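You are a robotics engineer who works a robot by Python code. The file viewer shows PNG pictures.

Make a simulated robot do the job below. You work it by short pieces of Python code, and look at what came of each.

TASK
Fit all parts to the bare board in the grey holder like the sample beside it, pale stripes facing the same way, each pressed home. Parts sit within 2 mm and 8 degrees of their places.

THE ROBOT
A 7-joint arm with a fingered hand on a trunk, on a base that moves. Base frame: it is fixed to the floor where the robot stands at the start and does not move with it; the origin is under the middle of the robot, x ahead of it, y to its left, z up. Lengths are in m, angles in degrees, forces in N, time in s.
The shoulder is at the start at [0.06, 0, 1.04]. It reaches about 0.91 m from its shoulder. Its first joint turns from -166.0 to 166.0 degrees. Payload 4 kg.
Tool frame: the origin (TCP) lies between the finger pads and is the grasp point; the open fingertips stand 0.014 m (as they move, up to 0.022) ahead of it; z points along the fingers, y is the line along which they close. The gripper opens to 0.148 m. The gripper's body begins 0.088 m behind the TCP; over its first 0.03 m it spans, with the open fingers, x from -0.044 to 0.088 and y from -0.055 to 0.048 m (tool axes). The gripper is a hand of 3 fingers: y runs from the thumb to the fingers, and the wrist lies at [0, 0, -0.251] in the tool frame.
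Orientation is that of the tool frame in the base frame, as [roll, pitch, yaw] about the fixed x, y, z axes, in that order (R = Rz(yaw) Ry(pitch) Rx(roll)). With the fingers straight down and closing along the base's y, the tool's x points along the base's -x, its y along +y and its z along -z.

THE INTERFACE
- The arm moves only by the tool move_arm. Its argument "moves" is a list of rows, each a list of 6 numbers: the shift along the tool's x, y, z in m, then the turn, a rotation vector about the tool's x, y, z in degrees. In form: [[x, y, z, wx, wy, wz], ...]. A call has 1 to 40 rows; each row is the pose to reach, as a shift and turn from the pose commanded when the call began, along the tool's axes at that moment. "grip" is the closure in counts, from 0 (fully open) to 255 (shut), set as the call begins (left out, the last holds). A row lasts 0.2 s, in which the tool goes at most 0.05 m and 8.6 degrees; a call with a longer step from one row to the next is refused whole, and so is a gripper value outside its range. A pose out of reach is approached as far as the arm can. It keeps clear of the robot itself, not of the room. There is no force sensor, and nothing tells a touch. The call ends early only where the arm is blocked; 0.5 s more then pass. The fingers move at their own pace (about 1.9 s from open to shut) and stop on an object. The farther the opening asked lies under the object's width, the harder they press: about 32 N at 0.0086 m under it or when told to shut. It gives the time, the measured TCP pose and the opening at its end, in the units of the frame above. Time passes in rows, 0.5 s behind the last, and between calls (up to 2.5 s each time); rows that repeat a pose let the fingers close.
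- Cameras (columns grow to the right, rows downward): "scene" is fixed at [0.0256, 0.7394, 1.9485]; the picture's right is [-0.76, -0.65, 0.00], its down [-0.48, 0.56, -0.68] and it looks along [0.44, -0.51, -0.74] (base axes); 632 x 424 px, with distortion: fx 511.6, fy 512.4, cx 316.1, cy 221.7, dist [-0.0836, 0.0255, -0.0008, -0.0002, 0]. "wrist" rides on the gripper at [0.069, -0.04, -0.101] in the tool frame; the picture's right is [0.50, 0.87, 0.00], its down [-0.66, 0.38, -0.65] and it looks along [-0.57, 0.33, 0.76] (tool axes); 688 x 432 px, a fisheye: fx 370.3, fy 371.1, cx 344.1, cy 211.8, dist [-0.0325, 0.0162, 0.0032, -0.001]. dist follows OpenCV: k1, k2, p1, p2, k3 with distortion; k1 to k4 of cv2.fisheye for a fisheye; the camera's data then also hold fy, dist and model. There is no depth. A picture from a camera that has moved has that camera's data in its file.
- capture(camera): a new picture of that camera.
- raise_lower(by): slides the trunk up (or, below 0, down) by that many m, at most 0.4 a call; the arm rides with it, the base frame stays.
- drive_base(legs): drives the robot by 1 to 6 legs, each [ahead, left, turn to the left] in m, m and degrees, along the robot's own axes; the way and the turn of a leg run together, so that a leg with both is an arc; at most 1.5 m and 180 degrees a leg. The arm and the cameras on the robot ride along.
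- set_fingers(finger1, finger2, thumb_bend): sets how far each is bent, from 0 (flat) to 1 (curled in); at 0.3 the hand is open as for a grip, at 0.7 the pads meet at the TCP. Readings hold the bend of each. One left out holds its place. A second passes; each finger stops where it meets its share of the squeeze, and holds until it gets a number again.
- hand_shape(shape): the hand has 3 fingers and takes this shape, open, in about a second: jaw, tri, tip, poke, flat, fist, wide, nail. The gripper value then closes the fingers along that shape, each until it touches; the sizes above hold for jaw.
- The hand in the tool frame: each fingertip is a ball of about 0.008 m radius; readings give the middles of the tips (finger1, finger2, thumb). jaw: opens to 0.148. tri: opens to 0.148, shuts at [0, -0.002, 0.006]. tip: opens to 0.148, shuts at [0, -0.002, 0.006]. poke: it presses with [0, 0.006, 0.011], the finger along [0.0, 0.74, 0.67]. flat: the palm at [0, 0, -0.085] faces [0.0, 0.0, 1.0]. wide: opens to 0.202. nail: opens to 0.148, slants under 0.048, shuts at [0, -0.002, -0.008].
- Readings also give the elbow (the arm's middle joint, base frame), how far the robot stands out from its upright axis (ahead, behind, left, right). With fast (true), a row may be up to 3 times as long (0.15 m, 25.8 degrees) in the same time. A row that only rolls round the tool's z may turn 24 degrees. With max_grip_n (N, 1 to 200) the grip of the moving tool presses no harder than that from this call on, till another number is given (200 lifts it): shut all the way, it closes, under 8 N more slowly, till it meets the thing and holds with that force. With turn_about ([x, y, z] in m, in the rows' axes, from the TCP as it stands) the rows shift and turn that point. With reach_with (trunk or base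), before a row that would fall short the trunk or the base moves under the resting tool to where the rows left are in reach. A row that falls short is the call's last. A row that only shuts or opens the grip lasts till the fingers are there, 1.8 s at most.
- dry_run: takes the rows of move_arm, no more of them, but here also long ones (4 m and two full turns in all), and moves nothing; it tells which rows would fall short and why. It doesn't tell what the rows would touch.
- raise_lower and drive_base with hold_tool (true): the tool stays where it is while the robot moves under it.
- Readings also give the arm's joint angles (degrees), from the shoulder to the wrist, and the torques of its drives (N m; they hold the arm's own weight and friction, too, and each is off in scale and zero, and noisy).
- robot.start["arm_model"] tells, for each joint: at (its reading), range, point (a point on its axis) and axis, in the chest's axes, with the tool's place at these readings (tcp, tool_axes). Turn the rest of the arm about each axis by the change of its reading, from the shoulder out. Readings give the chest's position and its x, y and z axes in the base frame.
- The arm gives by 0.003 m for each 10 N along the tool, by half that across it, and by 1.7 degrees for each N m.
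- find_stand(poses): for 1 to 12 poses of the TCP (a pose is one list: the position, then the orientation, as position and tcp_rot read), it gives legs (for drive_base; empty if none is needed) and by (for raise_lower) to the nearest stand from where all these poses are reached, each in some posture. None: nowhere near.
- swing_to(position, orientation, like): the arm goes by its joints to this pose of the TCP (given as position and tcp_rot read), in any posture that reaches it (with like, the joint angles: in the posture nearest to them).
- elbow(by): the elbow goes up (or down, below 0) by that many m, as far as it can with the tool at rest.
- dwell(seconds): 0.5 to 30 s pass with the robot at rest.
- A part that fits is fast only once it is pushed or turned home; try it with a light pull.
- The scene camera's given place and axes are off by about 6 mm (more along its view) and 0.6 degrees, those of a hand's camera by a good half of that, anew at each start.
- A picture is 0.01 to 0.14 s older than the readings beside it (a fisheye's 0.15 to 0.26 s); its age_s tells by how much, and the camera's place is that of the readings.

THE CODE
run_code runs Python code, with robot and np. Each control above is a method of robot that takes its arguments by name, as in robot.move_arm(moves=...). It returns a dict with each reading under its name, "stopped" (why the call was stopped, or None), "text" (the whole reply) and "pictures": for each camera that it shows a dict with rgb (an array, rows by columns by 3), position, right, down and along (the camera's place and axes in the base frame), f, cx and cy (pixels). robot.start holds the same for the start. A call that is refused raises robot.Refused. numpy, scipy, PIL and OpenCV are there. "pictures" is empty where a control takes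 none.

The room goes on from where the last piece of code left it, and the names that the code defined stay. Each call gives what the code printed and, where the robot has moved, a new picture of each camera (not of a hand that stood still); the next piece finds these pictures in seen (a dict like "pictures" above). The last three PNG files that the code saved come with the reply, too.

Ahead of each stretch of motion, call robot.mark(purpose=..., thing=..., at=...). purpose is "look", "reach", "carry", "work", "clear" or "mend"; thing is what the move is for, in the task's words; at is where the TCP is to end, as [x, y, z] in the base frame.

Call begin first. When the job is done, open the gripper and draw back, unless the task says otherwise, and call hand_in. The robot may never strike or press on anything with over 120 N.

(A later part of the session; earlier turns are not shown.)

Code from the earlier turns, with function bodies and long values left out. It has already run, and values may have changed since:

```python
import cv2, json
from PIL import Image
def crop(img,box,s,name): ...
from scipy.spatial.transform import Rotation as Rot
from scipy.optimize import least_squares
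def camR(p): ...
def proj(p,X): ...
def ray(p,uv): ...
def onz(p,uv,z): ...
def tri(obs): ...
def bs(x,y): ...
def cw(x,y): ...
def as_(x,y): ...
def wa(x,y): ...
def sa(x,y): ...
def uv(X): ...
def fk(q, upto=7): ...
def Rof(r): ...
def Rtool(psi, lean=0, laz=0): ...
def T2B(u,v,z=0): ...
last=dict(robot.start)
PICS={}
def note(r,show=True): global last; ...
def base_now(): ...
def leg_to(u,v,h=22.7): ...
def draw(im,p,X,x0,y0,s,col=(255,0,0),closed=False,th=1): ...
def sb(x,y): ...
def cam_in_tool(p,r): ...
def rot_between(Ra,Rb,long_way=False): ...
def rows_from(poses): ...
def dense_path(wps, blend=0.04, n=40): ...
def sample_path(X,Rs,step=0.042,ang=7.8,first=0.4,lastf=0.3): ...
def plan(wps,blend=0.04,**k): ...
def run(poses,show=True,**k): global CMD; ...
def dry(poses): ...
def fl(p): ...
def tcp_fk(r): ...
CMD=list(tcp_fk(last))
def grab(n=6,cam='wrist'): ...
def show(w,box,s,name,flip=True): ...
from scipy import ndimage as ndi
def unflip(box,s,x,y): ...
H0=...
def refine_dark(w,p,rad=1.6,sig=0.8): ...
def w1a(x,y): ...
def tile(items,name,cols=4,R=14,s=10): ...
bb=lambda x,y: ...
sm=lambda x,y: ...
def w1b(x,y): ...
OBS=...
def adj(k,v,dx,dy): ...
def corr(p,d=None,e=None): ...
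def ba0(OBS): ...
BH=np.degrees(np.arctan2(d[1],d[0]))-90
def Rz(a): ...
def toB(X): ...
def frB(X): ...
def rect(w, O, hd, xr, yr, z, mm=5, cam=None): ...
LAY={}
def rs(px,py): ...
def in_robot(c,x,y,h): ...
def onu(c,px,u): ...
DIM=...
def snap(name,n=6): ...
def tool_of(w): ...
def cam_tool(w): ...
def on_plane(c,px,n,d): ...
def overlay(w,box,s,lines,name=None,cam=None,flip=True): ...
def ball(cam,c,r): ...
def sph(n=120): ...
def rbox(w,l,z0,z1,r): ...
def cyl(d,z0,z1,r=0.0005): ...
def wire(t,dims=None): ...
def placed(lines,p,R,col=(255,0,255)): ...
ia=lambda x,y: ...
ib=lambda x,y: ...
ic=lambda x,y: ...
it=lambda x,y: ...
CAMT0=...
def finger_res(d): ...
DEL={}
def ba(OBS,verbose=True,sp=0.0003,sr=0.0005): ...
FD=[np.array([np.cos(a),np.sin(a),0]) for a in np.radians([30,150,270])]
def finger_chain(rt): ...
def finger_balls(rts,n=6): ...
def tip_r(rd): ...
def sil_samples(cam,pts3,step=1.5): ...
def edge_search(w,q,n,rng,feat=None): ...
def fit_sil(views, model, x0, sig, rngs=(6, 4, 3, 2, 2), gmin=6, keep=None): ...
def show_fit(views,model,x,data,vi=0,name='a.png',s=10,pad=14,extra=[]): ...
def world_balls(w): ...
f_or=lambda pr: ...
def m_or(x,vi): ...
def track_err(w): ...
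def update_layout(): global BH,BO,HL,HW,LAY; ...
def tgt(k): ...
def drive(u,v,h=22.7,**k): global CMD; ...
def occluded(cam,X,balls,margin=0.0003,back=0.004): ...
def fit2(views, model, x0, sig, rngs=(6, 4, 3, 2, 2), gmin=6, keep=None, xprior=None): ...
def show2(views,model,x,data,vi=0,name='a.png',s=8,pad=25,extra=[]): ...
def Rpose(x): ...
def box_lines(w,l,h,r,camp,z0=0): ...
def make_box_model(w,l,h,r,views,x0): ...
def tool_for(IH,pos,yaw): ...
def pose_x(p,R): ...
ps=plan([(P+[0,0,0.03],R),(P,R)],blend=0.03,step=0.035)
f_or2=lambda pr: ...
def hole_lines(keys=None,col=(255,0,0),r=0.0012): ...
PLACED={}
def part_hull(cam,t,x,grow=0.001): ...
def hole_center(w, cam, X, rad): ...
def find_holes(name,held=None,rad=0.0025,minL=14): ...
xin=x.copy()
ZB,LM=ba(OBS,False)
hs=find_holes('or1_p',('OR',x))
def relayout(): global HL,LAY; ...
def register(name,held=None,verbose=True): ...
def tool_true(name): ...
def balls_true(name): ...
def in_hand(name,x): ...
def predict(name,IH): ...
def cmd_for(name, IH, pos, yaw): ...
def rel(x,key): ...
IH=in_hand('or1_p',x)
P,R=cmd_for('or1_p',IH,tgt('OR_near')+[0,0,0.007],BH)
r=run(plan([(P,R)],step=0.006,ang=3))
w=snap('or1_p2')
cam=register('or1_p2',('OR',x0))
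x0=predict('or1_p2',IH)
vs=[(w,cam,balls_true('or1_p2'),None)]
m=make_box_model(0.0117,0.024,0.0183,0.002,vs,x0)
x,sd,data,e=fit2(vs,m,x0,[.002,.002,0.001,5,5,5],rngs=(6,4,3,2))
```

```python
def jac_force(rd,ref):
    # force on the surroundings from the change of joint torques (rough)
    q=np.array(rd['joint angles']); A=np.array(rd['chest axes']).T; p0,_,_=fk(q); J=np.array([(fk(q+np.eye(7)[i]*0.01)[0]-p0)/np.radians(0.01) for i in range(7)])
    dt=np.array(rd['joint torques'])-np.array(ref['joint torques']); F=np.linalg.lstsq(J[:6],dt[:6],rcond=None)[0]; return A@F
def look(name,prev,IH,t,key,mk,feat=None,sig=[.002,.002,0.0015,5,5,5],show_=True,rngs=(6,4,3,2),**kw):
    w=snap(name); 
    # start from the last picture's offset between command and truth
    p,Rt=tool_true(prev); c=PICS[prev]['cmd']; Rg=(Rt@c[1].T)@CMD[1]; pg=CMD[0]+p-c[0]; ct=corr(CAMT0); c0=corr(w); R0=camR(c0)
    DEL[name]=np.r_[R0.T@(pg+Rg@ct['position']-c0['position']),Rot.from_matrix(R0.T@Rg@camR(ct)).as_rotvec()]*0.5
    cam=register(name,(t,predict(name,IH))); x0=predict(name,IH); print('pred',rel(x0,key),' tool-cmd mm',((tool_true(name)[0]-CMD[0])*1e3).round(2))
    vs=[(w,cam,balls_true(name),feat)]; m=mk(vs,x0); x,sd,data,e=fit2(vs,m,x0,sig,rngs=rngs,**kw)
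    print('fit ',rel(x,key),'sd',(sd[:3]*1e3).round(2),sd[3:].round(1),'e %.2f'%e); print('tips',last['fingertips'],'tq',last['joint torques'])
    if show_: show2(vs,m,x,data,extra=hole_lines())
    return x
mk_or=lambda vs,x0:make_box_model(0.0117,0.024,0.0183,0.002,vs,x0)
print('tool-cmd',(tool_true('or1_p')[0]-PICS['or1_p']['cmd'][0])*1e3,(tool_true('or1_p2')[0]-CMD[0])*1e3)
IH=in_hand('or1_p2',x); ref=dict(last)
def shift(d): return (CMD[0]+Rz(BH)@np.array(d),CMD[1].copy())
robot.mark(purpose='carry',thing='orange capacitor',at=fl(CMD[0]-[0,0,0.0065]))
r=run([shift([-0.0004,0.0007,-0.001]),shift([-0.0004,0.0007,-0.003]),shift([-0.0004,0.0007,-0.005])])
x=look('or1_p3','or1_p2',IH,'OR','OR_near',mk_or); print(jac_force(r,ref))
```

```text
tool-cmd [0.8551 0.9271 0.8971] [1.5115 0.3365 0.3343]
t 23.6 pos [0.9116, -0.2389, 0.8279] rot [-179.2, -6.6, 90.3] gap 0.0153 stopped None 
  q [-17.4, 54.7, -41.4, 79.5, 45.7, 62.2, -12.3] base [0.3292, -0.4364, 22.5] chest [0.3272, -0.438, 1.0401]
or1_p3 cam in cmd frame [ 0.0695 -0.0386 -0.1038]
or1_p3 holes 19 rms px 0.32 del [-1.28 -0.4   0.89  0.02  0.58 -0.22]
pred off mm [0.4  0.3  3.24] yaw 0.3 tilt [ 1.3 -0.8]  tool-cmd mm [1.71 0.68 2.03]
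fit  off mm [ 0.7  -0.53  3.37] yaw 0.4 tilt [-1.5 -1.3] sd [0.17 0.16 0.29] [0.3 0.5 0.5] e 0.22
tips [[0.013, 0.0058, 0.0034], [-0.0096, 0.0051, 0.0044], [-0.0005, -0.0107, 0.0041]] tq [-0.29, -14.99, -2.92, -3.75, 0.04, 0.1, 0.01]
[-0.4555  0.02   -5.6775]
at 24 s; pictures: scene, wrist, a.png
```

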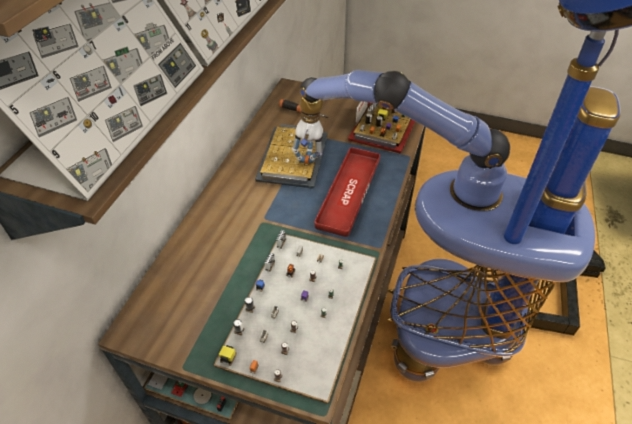

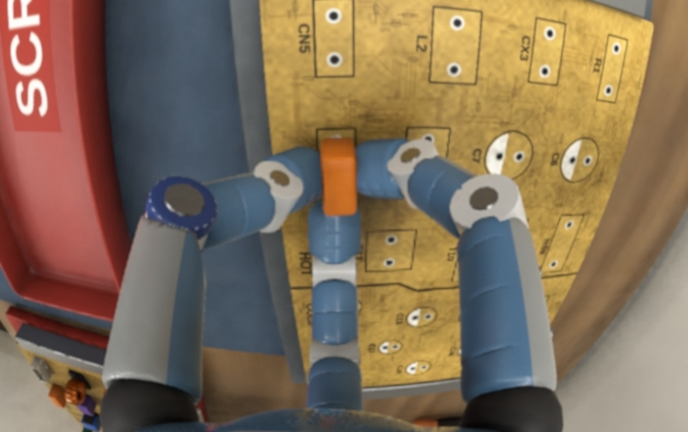

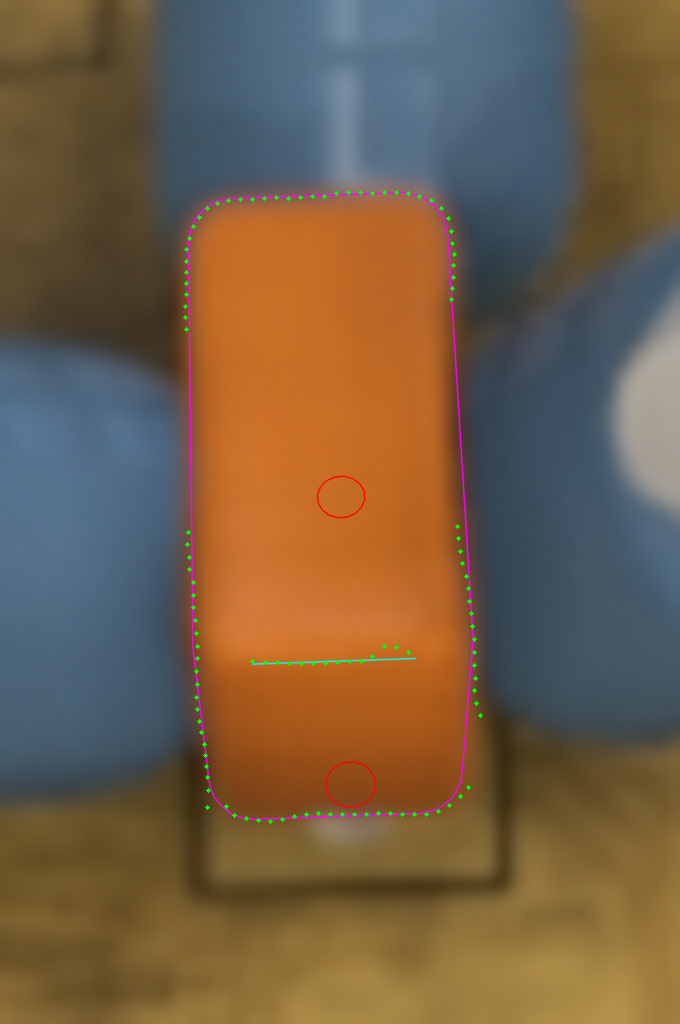

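```python
IH=in_hand('or1_p3',x)
robot.mark(purpose='work',thing='orange capacitor',at=fl(tool_true('or1_p3')[0]-[0,0,0.0033]))
r=run([shift([-0.0005,0.0003,-0.0012]),shift([-0.0005,0.0003,-0.0025])])
x=look('or1_p4','or1_p3',IH,'OR','OR_near',mk_or); print(jac_force(r,ref))
```

```text
t 24.3 pos [0.9107, -0.239, 0.8251] rot [-179.3, -6.7, 90.3] gap 0.0151 stopped None 
  q [-17.5, 54.6, -41.3, 79.8, 45.8, 61.9, -12.4] base [0.3292, -0.4364, 22.5] chest [0.3272, -0.438, 1.0401]
or1_p4 cam in cmd frame [ 0.0696 -0.0396 -0.1045]
or1_p4 holes 17 rms px 0.15 del [-0.47  0.65  0.86  0.38  0.73  0.76]
pred off mm [ 0.11 -0.7   2.27] yaw 0.4 tilt [-1.6 -1.3]  tool-cmd mm [1.87 0.24 3.43]
fit  off mm [ 0.5  -0.79  2.5 ] yaw 0.5 tilt [-2.2 -3.2] sd [0.19 0.17 0.26] [0.3 0.5 0.6] e 0.15
tips [[0.013, 0.0058, 0.0034], [-0.0099, 0.0047, 0.004], [-0.0005, -0.0107, 0.0041]] tq [-1.0, -14.13, -1.89, -2.12, -0.09, 0.57, -0.01]
[-3.9731  0.0958 -6.6079]
at 24 s; pictures: scene, wrist, a.png
```

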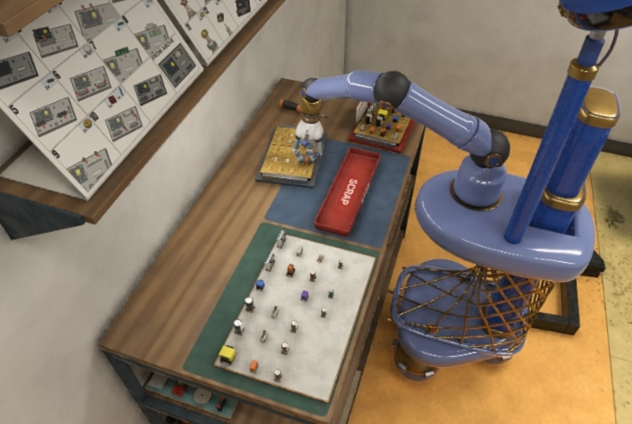

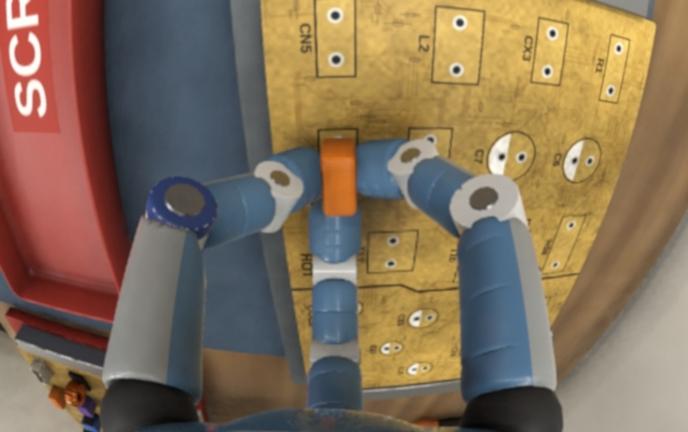

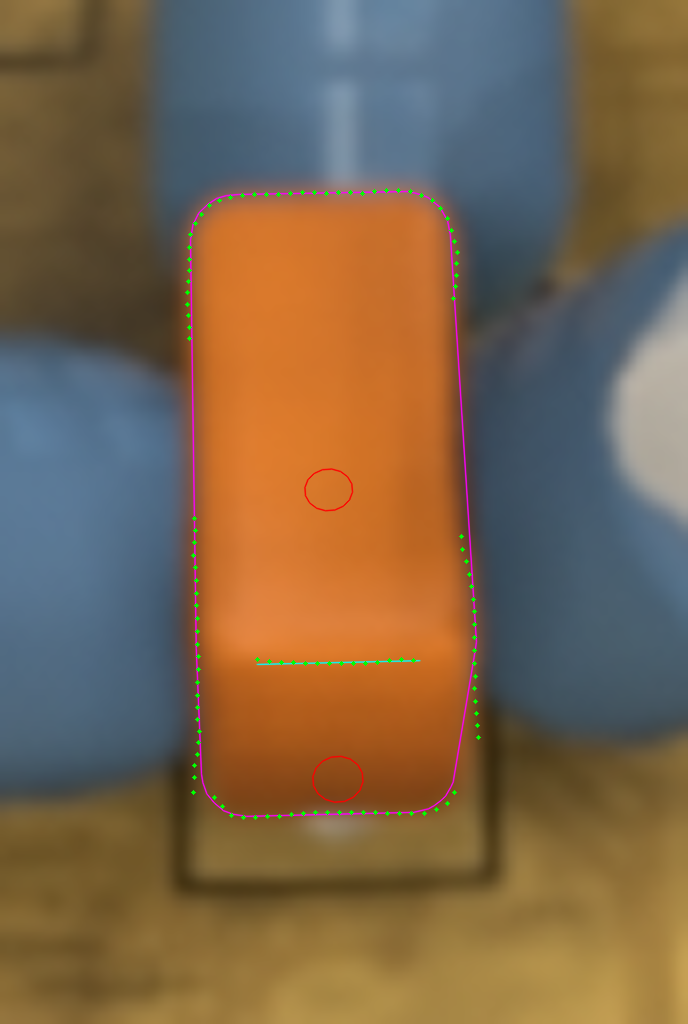

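```python
IH=in_hand('or1_p4',x)
r=run([shift([0.0001,0.0002,-0.0015]),shift([0.0002,0.0004,-0.003])])
x=look('or1_p5','or1_p4',IH,'OR','OR_near',mk_or); print(jac_force(r,ref))
ims=[overlay(PICS[n],(300,115,380,225),6,[],None) for n in('or1_p2','or1_p3','or1_p4','or1_p5')]
Image.fromarray(np.hstack(ims)).save('b.png')
```

```text
t 25.2 pos [0.9118, -0.2393, 0.8233] rot [-179.2, -6.4, 90.3] gap 0.0155 stopped None 
  q [-17.4, 55.1, -41.3, 79.4, 45.7, 62.0, -12.1] base [0.3292, -0.4364, 22.5] chest [0.3272, -0.4381, 1.0401]
or1_p5 cam in cmd frame [ 0.0692 -0.038  -0.1051]
or1_p5 holes 19 rms px 0.40 del [-0.9  -0.44  1.04  0.69  1.3   0.49]
pred off mm [ 0.56 -0.98 -0.62] yaw 0.4 tilt [-2.3 -2.8]  tool-cmd mm [ 2.11 -0.28  3.34]
fit  off mm [-0.27  4.    5.26] yaw 0.5 tilt [ 3.4 -0.4] sd [0.15 0.18 0.29] [0.3 0.5 0.5] e 0.20
tips [[0.013, 0.0058, 0.0034], [-0.0099, 0.0047, 0.004], [-0.0005, -0.0107, 0.0041]] tq [-1.5, -13.9, -1.58, -2.77, 0.14, 0.64, 0.0]
[-2.9758  1.2868 -7.371 ]
at 25 s; pictures: scene, wrist, a.png, b.png
```

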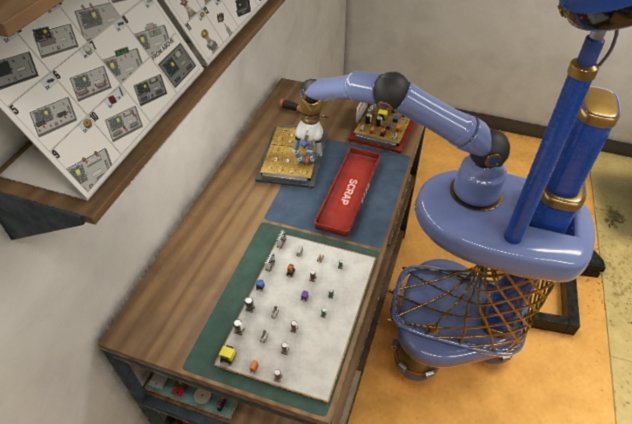

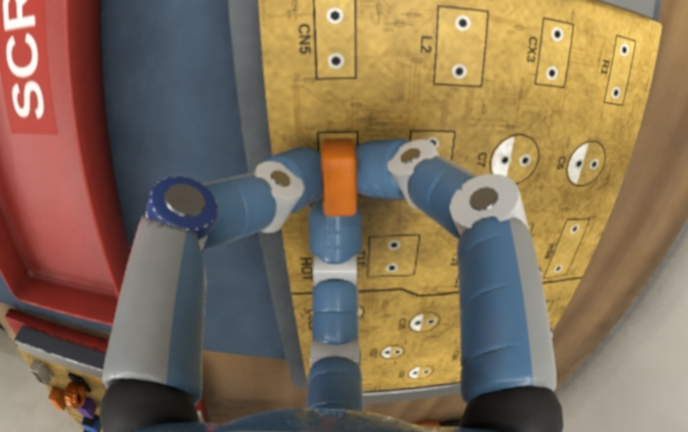

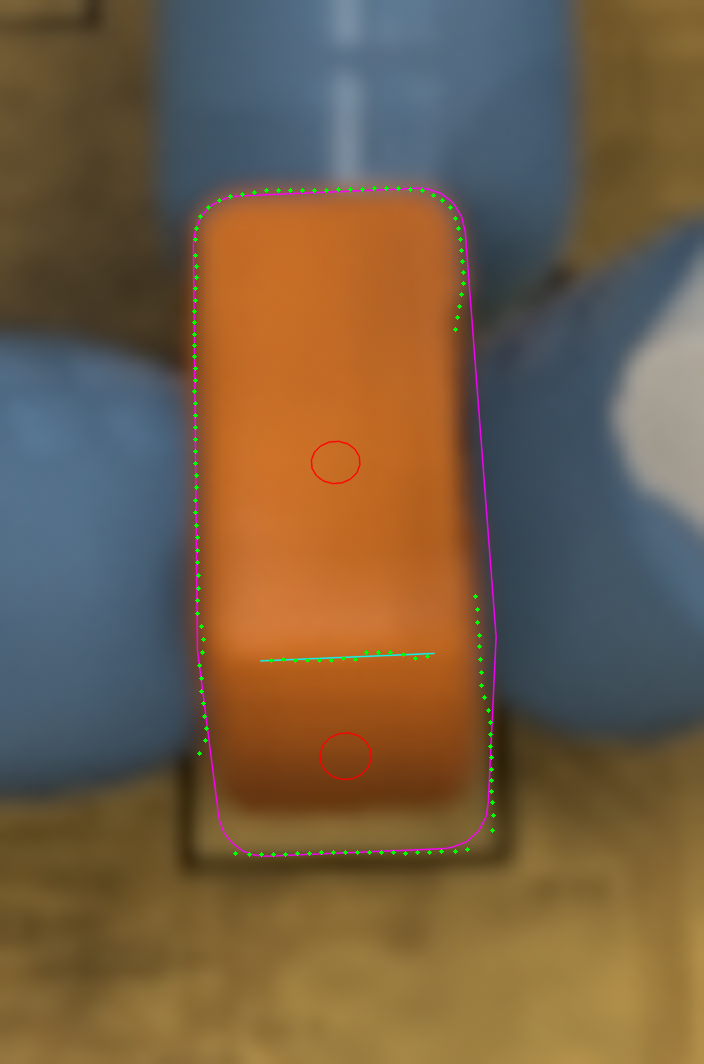

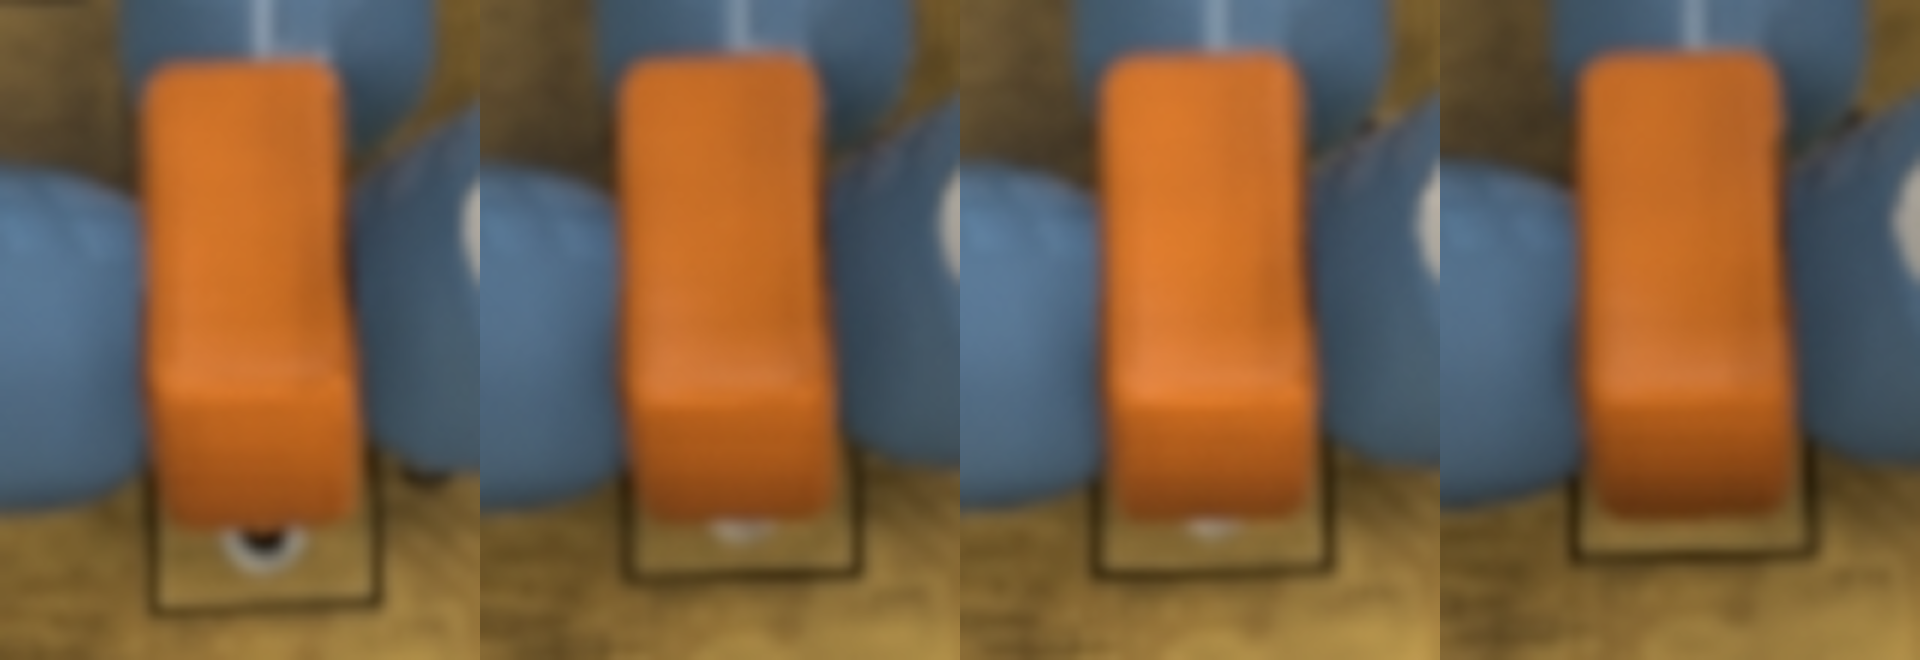

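```python
r=run([shift([0,0.0002,-0.001]),shift([0,0.0004,-0.002])])
f_or2=lambda pr:(pr[...,0]-1.25*pr[...,1])*2
x=look('or1_p6','or1_p5',IH,'OR','OR_near',mk_or,feat=f_or2,rngs=(3,2,2)); print(jac_force(r,ref))
```

```text
t 26.1 pos [0.9116, -0.2393, 0.8232] rot [-179.1, -6.4, 90.3] gap 0.0152 stopped None 
  q [-17.3, 55.2, -41.2, 79.3, 45.7, 62.1, -12.0] base [0.3292, -0.4364, 22.5] chest [0.3261, -0.438, 1.0404]
or1_p6 cam in cmd frame [ 0.0691 -0.038  -0.1072]
or1_p6 holes 18 rms px 0.17 del [-0.77 -0.58  1.18  0.46  1.15  0.45]
pred off mm [ 0.47 -0.88 -0.82] yaw 0.4 tilt [-2.3 -2.8]  tool-cmd mm [ 2.2  -0.57  5.14]
fit  off mm [ 0.02 -0.45  0.38] yaw -0.4 tilt [-1.9  0.1] sd [0.15 0.18 0.31] [0.3 0.5 0.5] e 0.29
tips [[0.0128, 0.0079, 0.0039], [-0.0105, 0.0052, 0.0033], [-0.0005, -0.0107, 0.0041]] tq [-1.08, -11.99, -1.35, -2.12, 0.05, 0.28, 0.0]
[ -1.7405   0.9187 -11.3398]
at 26 s; pictures: scene, wrist, a.png
```

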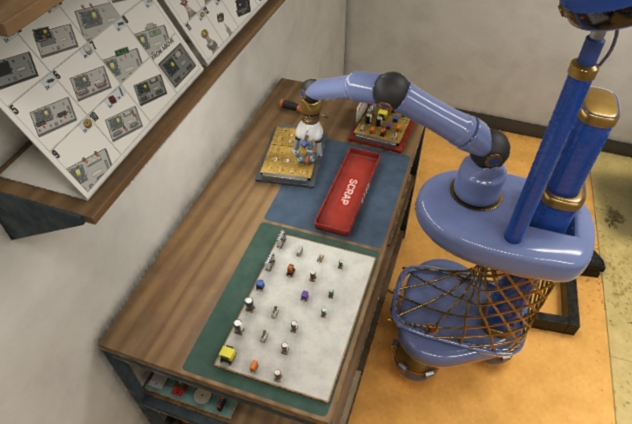

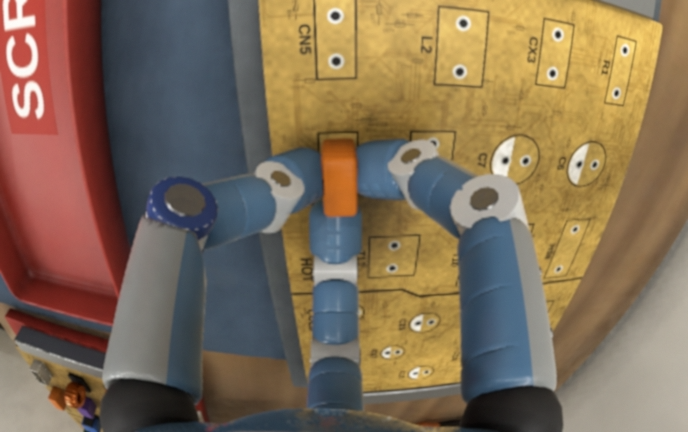

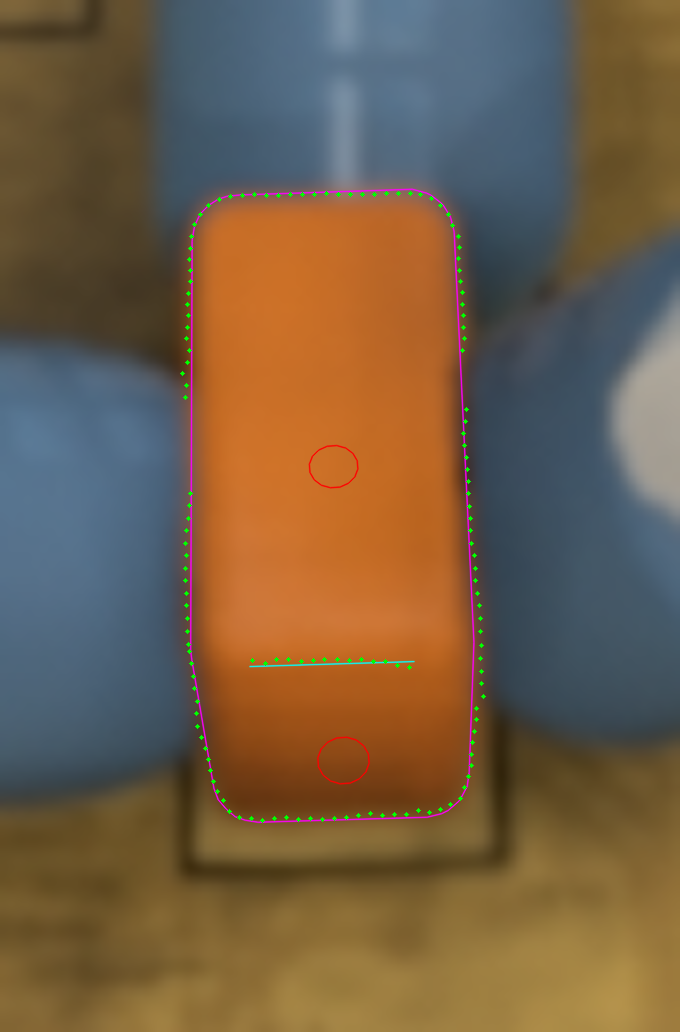

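```python
IH=in_hand('or1_p6',x); zs=tool_true('or1_p6')[0].copy()
def bshift(d): return (CMD[0]+np.array(d),CMD[1].copy())
r=run([bshift([0.0004,-0.0005,0.003]),bshift([0.0007,-0.0009,0.0062])])
x=look('or1_p7','or1_p6',IH,'OR','OR_near',mk_or,feat=f_or2,rngs=(3,2,2)); print(jac_force(r,ref),(tool_true('or1_p7')[0]-zs)*1e3)
```

```text
t 27.0 pos [0.9118, -0.2392, 0.8235] rot [-179.1, -6.2, 90.2] gap 0.0158 stopped None 
  q [-17.3, 55.1, -41.2, 79.3, 45.5, 62.1, -12.0] base [0.3292, -0.4364, 22.5] chest [0.3269, -0.4386, 1.04]
or1_p7 cam in cmd frame [ 0.0694 -0.0383 -0.1011]
or1_p7 holes 19 rms px 0.40 del [-0.79 -0.56  1.02  0.24  1.23  0.29]
pred off mm [ 0.15 -0.53  0.76] yaw -0.4 tilt [-2.   0.2]  tool-cmd mm [ 1.67  0.35 -0.68]
fit  off mm [ 0.   -0.49  0.43] yaw -0.5 tilt [-1.9  0.5] sd [0.14 0.15 0.27] [0.3 0.4 0.5] e 0.24
tips [[0.0128, 0.0079, 0.0039], [-0.0105, 0.0052, 0.0033], [-0.0005, -0.0107, 0.0041]] tq [-0.66, -17.3, -3.4, -4.53, 0.17, 0.24, -0.01]
[-1.3512  0.291  -1.0956] [0.1726 0.0248 0.3847]
at 27 s; pictures: scene, wrist, a.png
```

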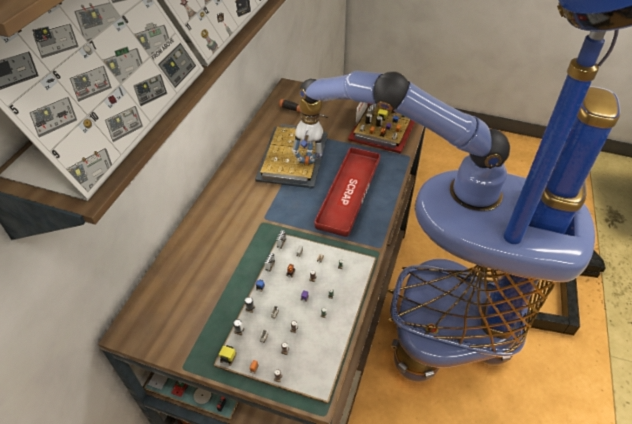

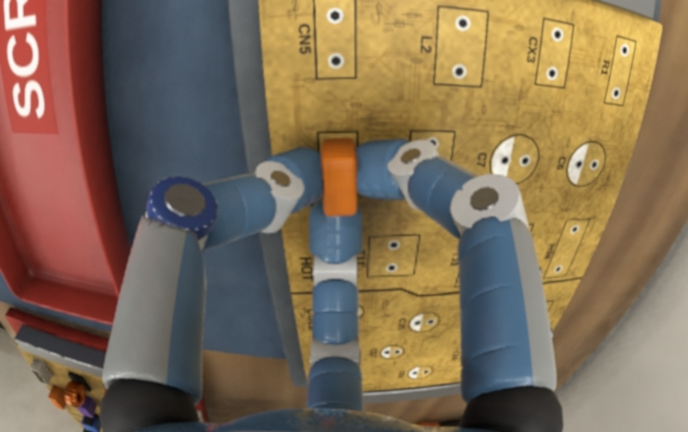

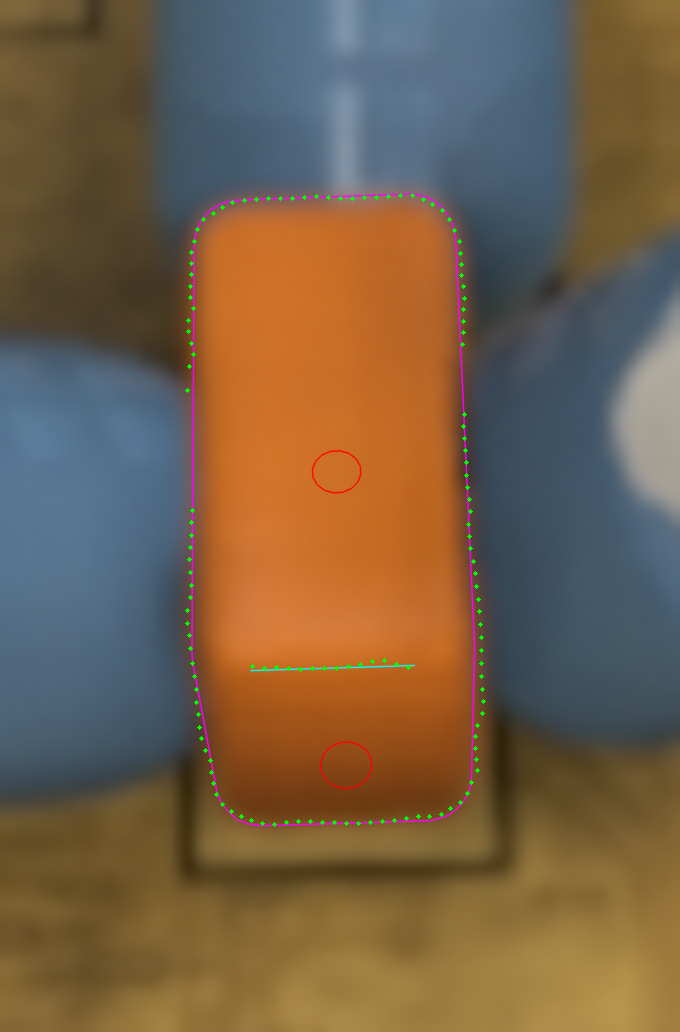

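```python
r=run([bshift([0,0,0.001])])
x=look('or1_p8','or1_p7',IH,'OR','OR_near',mk_or,feat=f_or2,rngs=(3,2,2),show_=False); print(jac_force(r,ref),(tool_true('or1_p8')[0]-zs)*1e3)
```

```text
t 27.7 pos [0.9103, -0.2376, 0.8239] rot [-178.9, -6.3, 90.3] gap 0.0151 stopped None 
  q [-17.4, 55.0, -41.2, 79.3, 45.4, 62.2, -11.9] base [0.3292, -0.4364, 22.5] chest [0.327, -0.4385, 1.04]
or1_p8 cam in cmd frame [ 0.0699 -0.0392 -0.0999]
or1_p8 holes 17 rms px 0.14 del [-0.5   0.07  1.28  0.22  1.33 -0.45]
pred off mm [ 0.08 -0.25  0.86] yaw -0.4 tilt [-2.   0.1]  tool-cmd mm [ 1.44  0.55 -1.58]
fit  off mm [ 0.04 -0.36  0.28] yaw -0.5 tilt [-1.5  0.3] sd [0.14 0.17 0.29] [0.3 0.4 0.4] e 0.24
tips [[0.0128, 0.0079, 0.0039], [-0.0105, 0.0052, 0.0033], [-0.0005, -0.0107, 0.0041]] tq [-0.78, -19.32, -3.81, -5.83, 0.28, 0.35, 0.04]
[-0.9331  0.8188  2.6172] [-0.0588  0.2214  0.486 ]
at 28 s; pictures: scene, wrist
```

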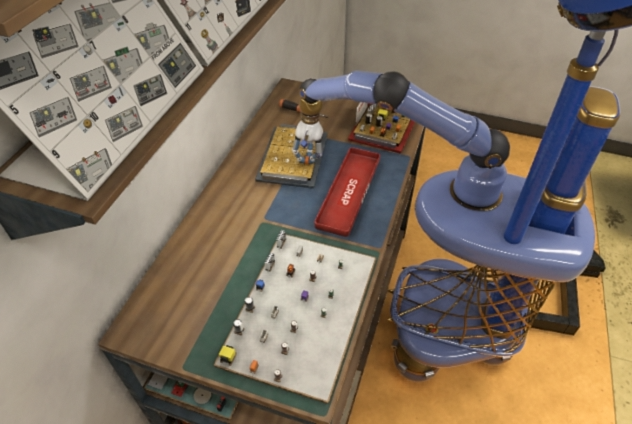

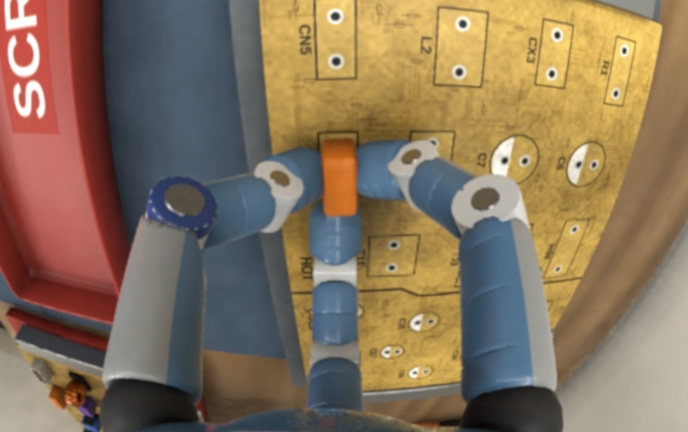

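```python
ct=corr(CAMT0)
for nm,pt,pf in (('or1_h',[[234,158],[140,189]],[[449,143],[520,192]]),('or1_p',[[279,177.5],[185,196]],[[412,155],[485,195]])):
    print(nm,np.round(tip_r(PICS[nm]['read']),4))
    for off in (0.007,0.009):
        print(' thumb',on_plane(ct,pt,np.array([1.,0,0]),off)[:,1:].ravel(),end=''); X=on_plane(ct,pf,np.array([0.5,-0.866,0]),off); print(' f1',np.c_[X@[0.866,0.5,0],X[:,2]].ravel())
def finger_chain(rt):
    rs_=[0.012,0.029,0.082]
    f=lambda v:np.interp(rt,rs_,v) if rt>=0.012 else v[0]+(rt-0.012)*(v[1]-v[0])/0.017
    return [(rt,f([0.0042,0.006,0.006])),(f([0.0275,0.041,0.077]),f([-0.0075,-0.009,-0.013])),(f([0.048,0.055,0.065]),f([-0.034,-0.038,-0.043])),(0.04,-0.088)]
w=PICS['or1_p']; b=finger_balls(tip_r(w['read']),4)
overlay(w,(120,100,560,400),3,[(ball(ct,x_[:3],x_[3]),(255,0,0)) for x_ in b],'a.png',ct);
```

```text
or1_h [0.0284 0.0292 0.0292]
 thumb [-0.0388 -0.0113 -0.058  -0.039 ] f1 [ 0.0447 -0.0072  0.056  -0.0389]
 thumb [-0.0388 -0.0141 -0.0574 -0.0409] f1 [ 0.0447 -0.0102  0.0556 -0.0409]
or1_p [0.0142 0.0109 0.0116]
 thumb [-0.0236 -0.0111 -0.0467 -0.0348] f1 [ 0.0323 -0.0048  0.0478 -0.035 ]
 thumb [-0.0241 -0.0139 -0.0465 -0.0369] f1 [ 0.0327 -0.0079  0.0477 -0.0371]
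at 28 s; pictures: a.png
```

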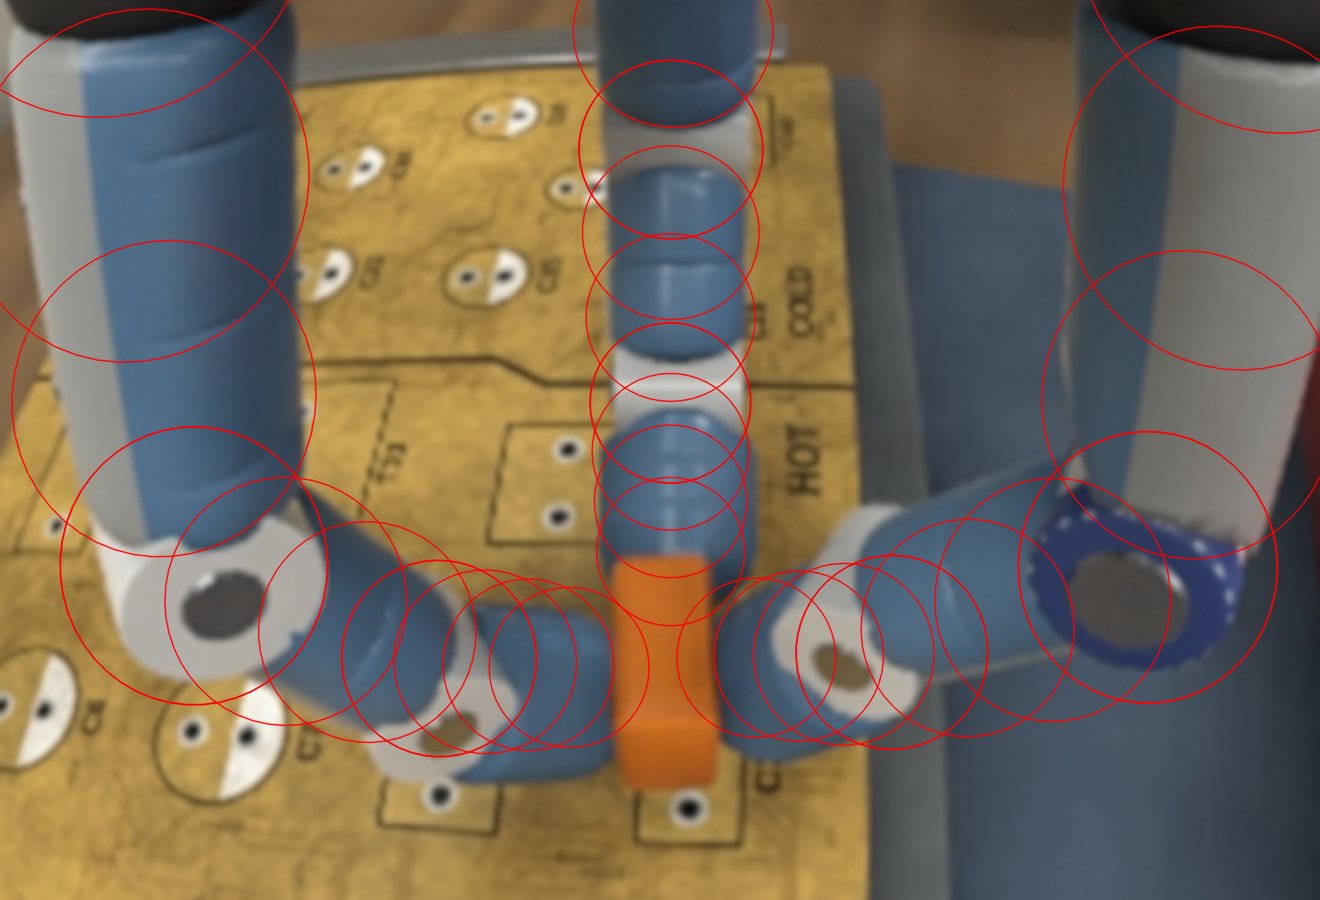

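```python
def finger_chain(rt,thumb=False):
    f=lambda v,r0:np.interp(rt,[r0,0.029,0.082],v) if rt>=r0 else v[0]+(rt-r0)*(v[1]-v[0])/(0.029-r0)
    if thumb: return [(rt,f([0.005,0.006,0.006],.0116)),(f([0.024,0.0388,0.077],.0116),f([-0.0125,-0.0127,-0.013],.0116)),(f([0.0466,0.0577,0.065],.0116),f([-0.036,-0.040,-0.043],.0116)),(0.04,-0.088)]
    return [(rt,f([0.004,0.006,0.006],.0142)),(f([0.0325,0.0447,0.080],.0142),f([-0.0063,-0.0087,-0.013],.0142)),(f([0.0478,0.056,0.065],.0142),f([-0.036,-0.040,-0.043],.0142)),(0.04,-0.088)]
def finger_balls(rts,n=6,rad=((0.0085,0.0095),(0.009,0.0105),(0.011,0.011))):
    out=[]
    for i,(d,rt) in enumerate(zip(FD,rts)):
        ch=[d*a+[0,0,b] for a,b in finger_chain(rt,i==2)]
        for (a,b),(ra,rb) in zip(zip(ch[:-1],ch[1:]),rad):
            for t in np.linspace(0,1,n): out.append(np.r_[a+t*(b-a),ra+t*(rb-ra)])
    return np.array(out)
DIM.update({'PUR':('b',0.014,0.020,0.017),'BLUE':('b',0.020,0.022,0.018),'CN':('b',0.011,0.026,0.013),'F':('b',0.010,0.026,0.011),'IND':('b',0.016,0.026,0.026),'K':('c',0.020,0.020,0.0355)})
KT={k:(k.split('_')[0] if k.split('_')[0] in DIM else k[:2]) for k in H0}; print(KT)
def sdist(P,t,c):
    k,w_,l,h=DIM[t]; d=P-np.r_[c,0]
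    if k=='c': q=np.c_[np.hypot(d[:,0],d[:,1])-w_/2,d[:,2]-h]
    else: q=np.c_[abs(d[:,0])-w_/2,abs(d[:,1])-l/2,d[:,2]-h]
    return np.linalg.norm(np.maximum(q,0),axis=1)+np.minimum(q.max(1),0)
GH={'F':0.0095,'CN':0.010,'OR':0.013,'PUR':0.012,'BLUE':0.011,'IND':0.013,'YEL':0.017,'HS':0.022,'G':0.014,'B':0.019,'K':0.026}
def grasp_geo(t,psi,end=1):
    # psi relative to the board; returns TCP offset from the part's centre (board axes), tip radius gripped and open
    k,w_,l,h=DIM[t]
    if k=='c': return np.zeros(2),w_/2+0.0055,w_/2+0.012
    e=(Rtool(psi)@FD[end])[:2]
    if abs(e[0])>0.7: w_,l=l,w_
    r=(w_/2+0.005)/0.866; ro=(w_/2+0.008)/0.866+0.004
    c=l/2-(r-0.005); c=max(c,min(0.5*r,l/2-0.005)-0.003) if t not in('YEL',) else c
    return e*c,r,ro
def clear(key,psi,others,end=1,lean=0,laz=0):
    t=KT[key]; off,r,ro=grasp_geo(t,psi,end); R=Rtool(psi,lean,laz); best={}
    for rr in (r,ro):
        b=finger_balls([rr]*3); P=(b[:,:3]-[0,0,0.005])@R.T+np.r_[LAY[key]+off,GH[t]]
        for o in others:
            if o!=key: best[o]=min(best.get(o,1),(sdist(P,KT[o],LAY[o])-b[:,3]).min())
    return best
for key in H0:
    t=KT[key]
    if DIM[t][0]=='b':
        s=''
        for nm,psi,end in (('f2R',-120,1),('f2L',60,1),('thR',0,2),('thL',180,2),('f2far',-30,1),('f2near',150,1)):
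            if nm in('f2far','f2near') and t not in('PUR','BLUE','YEL'): continue
            c=clear(key,psi,H0,end); s+=' | %s '%nm+','.join('%s:%.0f'%(o,v*1e3) for o,v in c.items() if v<0.003)
        print(key,s)
    else:
        cs_=[(min(clear(key,p,H0).values()),p) for p in range(-180,180,10)]; print(key,' '.join('%d:%.0f'%(p,v*1e3) for v,p in cs_ if -150<=p<-30))
```

```text
{'F': 'F', 'K_far': 'K', 'HS_a': 'HS', 'HS_b': 'HS', 'G_far': 'G', 'OR_far': 'OR', 'K_near': 'K', 'YEL': 'YEL', 'B_a': 'B', 'B_b': 'B', 'IND': 'IND', 'PUR': 'PUR', 'BLUE': 'BLUE', 'B_c': 'B', 'B_d': 'B', 'G_mid': 'G', 'CN1': 'CN', 'OR_near': 'OR', 'G_near': 'G', 'CN2': 'CN'}
F  | f2R K_far:-12,OR_far:0 | f2L OR_far:-6 | thR K_far:-11,OR_far:-6 | thL OR_far:-6
K_far -150:3 -140:3 -130:-3 -120:-5 -110:-5 -100:-5 -90:-6 -80:-5 -70:-1 -60:4 -50:8 -40:7
HS_a  | f2R HS_b:-7,YEL:-1 | f2L K_far:-11,YEL:-5 | thR HS_b:-1,YEL:-5 | thL K_far:-5,YEL:-5
HS_b  | f2R G_far:-1,B_a:2 | f2L HS_a:-7,B_b:2 | thR G_far:1,B_a:-3 | thL HS_a:-1,B_b:2
G_far -150:2 -140:-2 -130:-4 -120:-4 -110:-2 -100:0 -90:-5 -80:-10 -70:-14 -60:-12 -50:-7 -40:-2
OR_far  | f2R F:2,K_near:-9,IND:-3 | f2L IND:-10 | thR F:2,K_near:-7,IND:-6 | thL F:2,IND:-10
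K_near -150:-10 -140:-9 -130:-4 -120:-1 -110:-1 -100:-0 -90:1 -80:4 -70:5 -60:0 -50:-6 -40:-9
YEL  | f2R HS_a:-4,B_a:-5 | f2L HS_a:-4,K_near:-12 | thR HS_a:-4,B_a:-0,BLUE:2 | thL HS_a:-5,K_near:-6 | f2far HS_a:-10,B_c:-2 | f2near K_far:-1,HS_b:0,BLUE:-0
B_a -150:-11 -140:-9 -130:-6 -120:-8 -110:-8 -100:-4 -90:-3 -80:-5 -70:-7 -60:-8 -50:-9 -40:-11
B_b -150:-3 -140:-8 -130:-11 -120:-9 -110:-8 -100:-4 -90:2 -80:-2 -70:-6 -60:-8 -50:-8 -40:-4
IND  | f2R OR_far:-3,PUR:-7 | f2L OR_far:1 | thR OR_far:-3,PUR:-5 | thL OR_far:-3
PUR  | f2R K_near:-1,BLUE:-4,OR_near:-2 | f2L K_near:-3,IND:-9,OR_near:-6 | thR K_near:-1,BLUE:1,OR_near:-4 | thL K_near:-3,IND:-9,OR_near:-6 | f2far K_near:-18 | f2near YEL:-7,IND:-7,OR_near:-9
BLUE  | f2R YEL:-6 | f2L YEL:-3,PUR:-3 | thR YEL:-6 | thL YEL:-9,PUR:-0 | f2far YEL:-14,OR_near:-5,G_near:-3 | f2near B_c:-2
B_c -150:-7 -140:-5 -130:-2 -120:2 -110:-2 -100:-5 -90:-7 -80:-5 -70:-0 -60:0 -50:-5 -40:-7
B_d -150:0 -140:-5 -130:-7 -120:-8 -110:-6 -100:-1 -90:5 -80:10 -70:8 -60:6 -50:3 -40:-0
G_mid -150:6 -140:8 -130:4 -120:-0 -110:-6 -100:-11 -90:-13 -80:-12 -70:-8 -60:-2 -50:3 -40:2
CN1  | f2R IND:-5,OR_near:-9 | f2L IND:-1 | thR IND:-5,OR_near:-5 | thL IND:-7
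OR_near  | f2R PUR:-5 | f2L PUR:-1,CN1:-3 | thR PUR:-5 | thL PUR:-4,CN1:0
G_near -150:-2 -140:4 -130:8 -120:3 -110:-1 -100:-3 -90:-5 -80:-6 -70:-3 -60:-5 -50:-8 -40:-7
CN2  | f2R G_mid:-6 | f2L  | thR G_mid:-6 | thL
at 28 s; pictures: none, as the robot has not moved
```

```python
GH.update({'G':0.015,'B':0.021,'K':0.029,'HS':0.023,'IND':0.015,'YEL':0.017})
SH_R=T2B(0.1926,-0.5316)
def need_lean(key,D=0.655):
    d=tgt(key)[:2]-SH_R[:2]; L=np.linalg.norm(d); return np.degrees(np.arcsin(max(0,L-D)/0.251)),np.degrees(np.arctan2(d[1],d[0]))
print({k:round(need_lean(k)[0],1) for k in H0 if need_lean(k)[0]>0})
keys=list(H0); OPT={}
for key in keys:
    t=KT[key]; ln,az=need_lean(key)
    if DIM[t][0]=='b':
        o=[('f2R',-120,1),('thR',0,2),('f1R',-240,0),('thL',-180,2),('f1L',-60,0)]
        if t in('PUR','BLUE','YEL'): o+=[('f2far',-30,1),('f2near',-210,1),('thnear',-90,2),('f1far',-150,0)]
    else: o=[(str(p),p,1) for p in range(-180,-20,5)]
    OPT[key]=[(n,p,e,clear(key,p,H0,e,ln,az-BH)) for n,p,e in o]
def best(key,done):
    return max(((min([c[o] for o in done if o!=key]+[0.02]),n) for n,p,e,c in OPT[key]))
rem=set(keys); order=[]
while len(rem)>1:
    b=max((best(k,rem),k) for k in rem if k!='OR_near'); order.append(b); rem.remove(b[1])
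for b in order[::-1]: print(b[1],b[0][1],'%.1f'%(b[0][0]*1e3))
```

```text
{'F': np.float64(3.8), 'K_far': np.float64(3.7), 'HS_a': np.float64(7.6), 'HS_b': np.float64(11.8), 'G_far': np.float64(14.8), 'B_a': np.float64(2.6), 'B_b': np.float64(6.0), 'B_d': np.float64(0.4)}
HS_a thR 20.0
YEL thnear 10.8
HS_b thR 20.0
B_a -115 2.1
F thR 20.0
OR_far f1R 5.7
CN1 thL 20.0
IND f1R 2.4
G_far -130 11.2
B_b -90 3.2
BLUE thnear 12.5
B_c -125 3.3
PUR f2far 3.6
G_near -130 8.0
G_mid -145 8.5
K_near -170 10.3
K_far -45 9.0
CN2 thL 11.6
B_d -75 11.1
at 28 s; pictures: none, as the robot has not moved
```

```python
ki={k:i for i,k in enumerate(keys)}
CM={k:np.array([[c.get(o,1) for o in keys] for n,p,e,c in OPT[k]]) for k in keys}
PREF={k:np.array([0 if n in('f2R','f2far','f2near') or DIM[KT[k]][0]=='c' else 1.0 for n,p,e,c in OPT[k]]) for k in keys}
def score(order,out=False):
    done=[ki['OR_near']]; s=0; o_=[]
    for k in order:
        c=CM[k][:,done].min(1)*1e3; pen=np.maximum(6-c,0)**2*0.5+PREF[k]+0.02*np.maximum(12-c,0); j=pen.argmin(); s+=pen[j]; done.append(ki[k]); o_.append((k,OPT[k][j][0],round(min(c[j],20),1)))
    return o_ if out else s
rng=np.random.default_rng(0); res_=[]
for rep in range(4):
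    o=[b[1] for b in order[::-1]]; s=score(o)
    for it_ in range(15000):
        n=list(o); a=n.pop(rng.integers(len(n))); n.insert(rng.integers(len(n)+1),a); sn=score(n)
        if sn<s or rng.random()<np.exp((s-sn)/(3*(1-it_/15000)**2+1e-3)): o,s=n,sn
    res_.append((s,o)); print(round(s,2),[(a,b,float(c)) for a,b,c in score(o,True)])
```

```text
31.26 [('CN1', 'thL', 20.0), ('F', 'f2R', 20.0), ('OR_far', 'f1R', 5.7), ('CN2', 'f2R', 20.0), ('G_mid', '-135', 14.0), ('IND', 'f1R', 2.4), ('PUR', 'f1far', 7.4), ('G_far', '-180', 20.0), ('B_a', '-175', 12.3), ('BLUE', 'f2R', 14.3), ('G_near', '-150', 13.7), ('B_c', '-85', 10.5), ('B_d', '-80', 12.3), ('B_b', '-120', 12.2), ('HS_b', 'f1L', 4.7), ('K_near', '-170', 10.3), ('HS_a', 'thL', 20.0), ('YEL', 'thnear', 0.3), ('K_far', '-45', 9.0)]
25.8 [('CN1', 'thL', 20.0), ('F', 'f2R', 20.0), ('CN2', 'f2R', 20.0), ('OR_far', 'f1R', 5.7), ('G_near', '-180', 20.0), ('HS_a', 'f2R', 20.0), ('YEL', 'f2near', 10.8), ('HS_b', 'f2R', 20.0), ('BLUE', 'f2near', 12.5), ('B_c', '-155', 12.3), ('IND', 'f1R', 2.4), ('G_far', '-130', 11.2), ('B_a', '-120', 1.8), ('B_b', '-90', 3.2), ('B_d', '-180', 14.1), ('PUR', 'f2far', 3.6), ('K_near', '-170', 10.3), ('G_mid', '-145', 8.5), ('K_far', '-45', 9.0)]
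25.8 [('HS_a', 'f2R', 20.0), ('G_near', '-180', 20.0), ('CN1', 'thL', 20.0), ('YEL', 'f2near', 10.8), ('F', 'f2R', 20.0), ('OR_far', 'f1R', 5.7), ('BLUE', 'f2near', 12.5), ('HS_b', 'f2R', 20.0), ('CN2', 'f2R', 20.0), ('B_c', '-155', 12.3), ('IND', 'f1R', 2.4), ('B_a', '-120', 1.8), ('G_far', '-130', 11.2), ('B_b', '-90', 3.2), ('PUR', 'f2far', 3.6), ('K_near', '-170', 10.3), ('B_d', '-180', 14.1), ('K_far', '-45', 9.0), ('G_mid', '-145', 8.5)]
31.31 [('F', 'f2R', 20.0), ('OR_far', 'f1R', 5.7), ('CN1', 'thL', 20.0), ('IND', 'f1R', 2.4), ('PUR', 'f1far', 7.4), ('CN2', 'f2R', 20.0), ('G_far', '-180', 20.0), ('BLUE', 'f2R', 14.3), ('G_mid', '-135', 14.0), ('K_near', '-170', 10.3), ('G_near', '-150', 13.7), ('B_b', '-140', 13.5), ('B_d', '-75', 12.5), ('B_a', '-175', 12.3), ('B_c', '-95', 8.3), ('HS_b', 'f1L', 4.7), ('HS_a', 'thL', 20.0), ('YEL', 'thnear', 0.3), ('K_far', '-45', 9.0)]
at 28 s; pictures: none, as the robot has not moved
```

```python
def count(r): return int(round(255*(1-(2*r-0.016)/0.148)))
def release(thing,r_open,up=0.035):
    P=CMD[0]+[0,0,up]; robot.mark(purpose='clear',thing=thing,at=fl(P))
    return run([(CMD[0].copy(),CMD[1].copy())]+plan([(P,CMD[1])],step=0.025,first=0.3,lastf=0.5),grip=count(r_open))
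r=release('orange capacitor',0.021)
PLACED['OR_near']=('OR',np.r_[tgt('OR_near'),BH,0,0])
def check(name,key,mk,feat=None,**kw):
    w=snap(name); t,x0=PLACED[key]; cam=register(name); vs=[(w,cam,balls_true(name),feat)]; m=mk(vs,x0)
    x,sd,data,e=fit2(vs,m,x0,[.002,.002,0.002,5,5,5],rngs=(3,2,2),**kw); print('placed',key,rel(x,key),'sd',(sd[:3]*1e3).round(2),'e %.2f'%e); show2(vs,m,x,data,name='c.png'); return x
x=check('or1_r','OR_near',mk_or,f_or2)
```

```text
t 29.8 pos [0.9105, -0.2392, 0.8612] rot [-178.9, -6.3, 90.3] gap 0.0259 stopped None 
  q [-17.9, 51.8, -42.5, 78.5, 43.0, 65.6, -10.2] base [0.3292, -0.4364, 22.5] chest [0.3269, -0.4385, 1.04]
or1_r cam in cmd frame [ 0.0689 -0.0399 -0.1008]
or1_r holes 22 rms px 0.39 del [-0.05 -0.14  0.67 -0.12  1.13 -0.32]
placed OR_near off mm [-0.07 -0.52  0.08] yaw -0.7 tilt [-1.5  0.8] sd [0.2  0.2  0.57] e 0.30
at 30 s; pictures: scene, wrist, c.png
```

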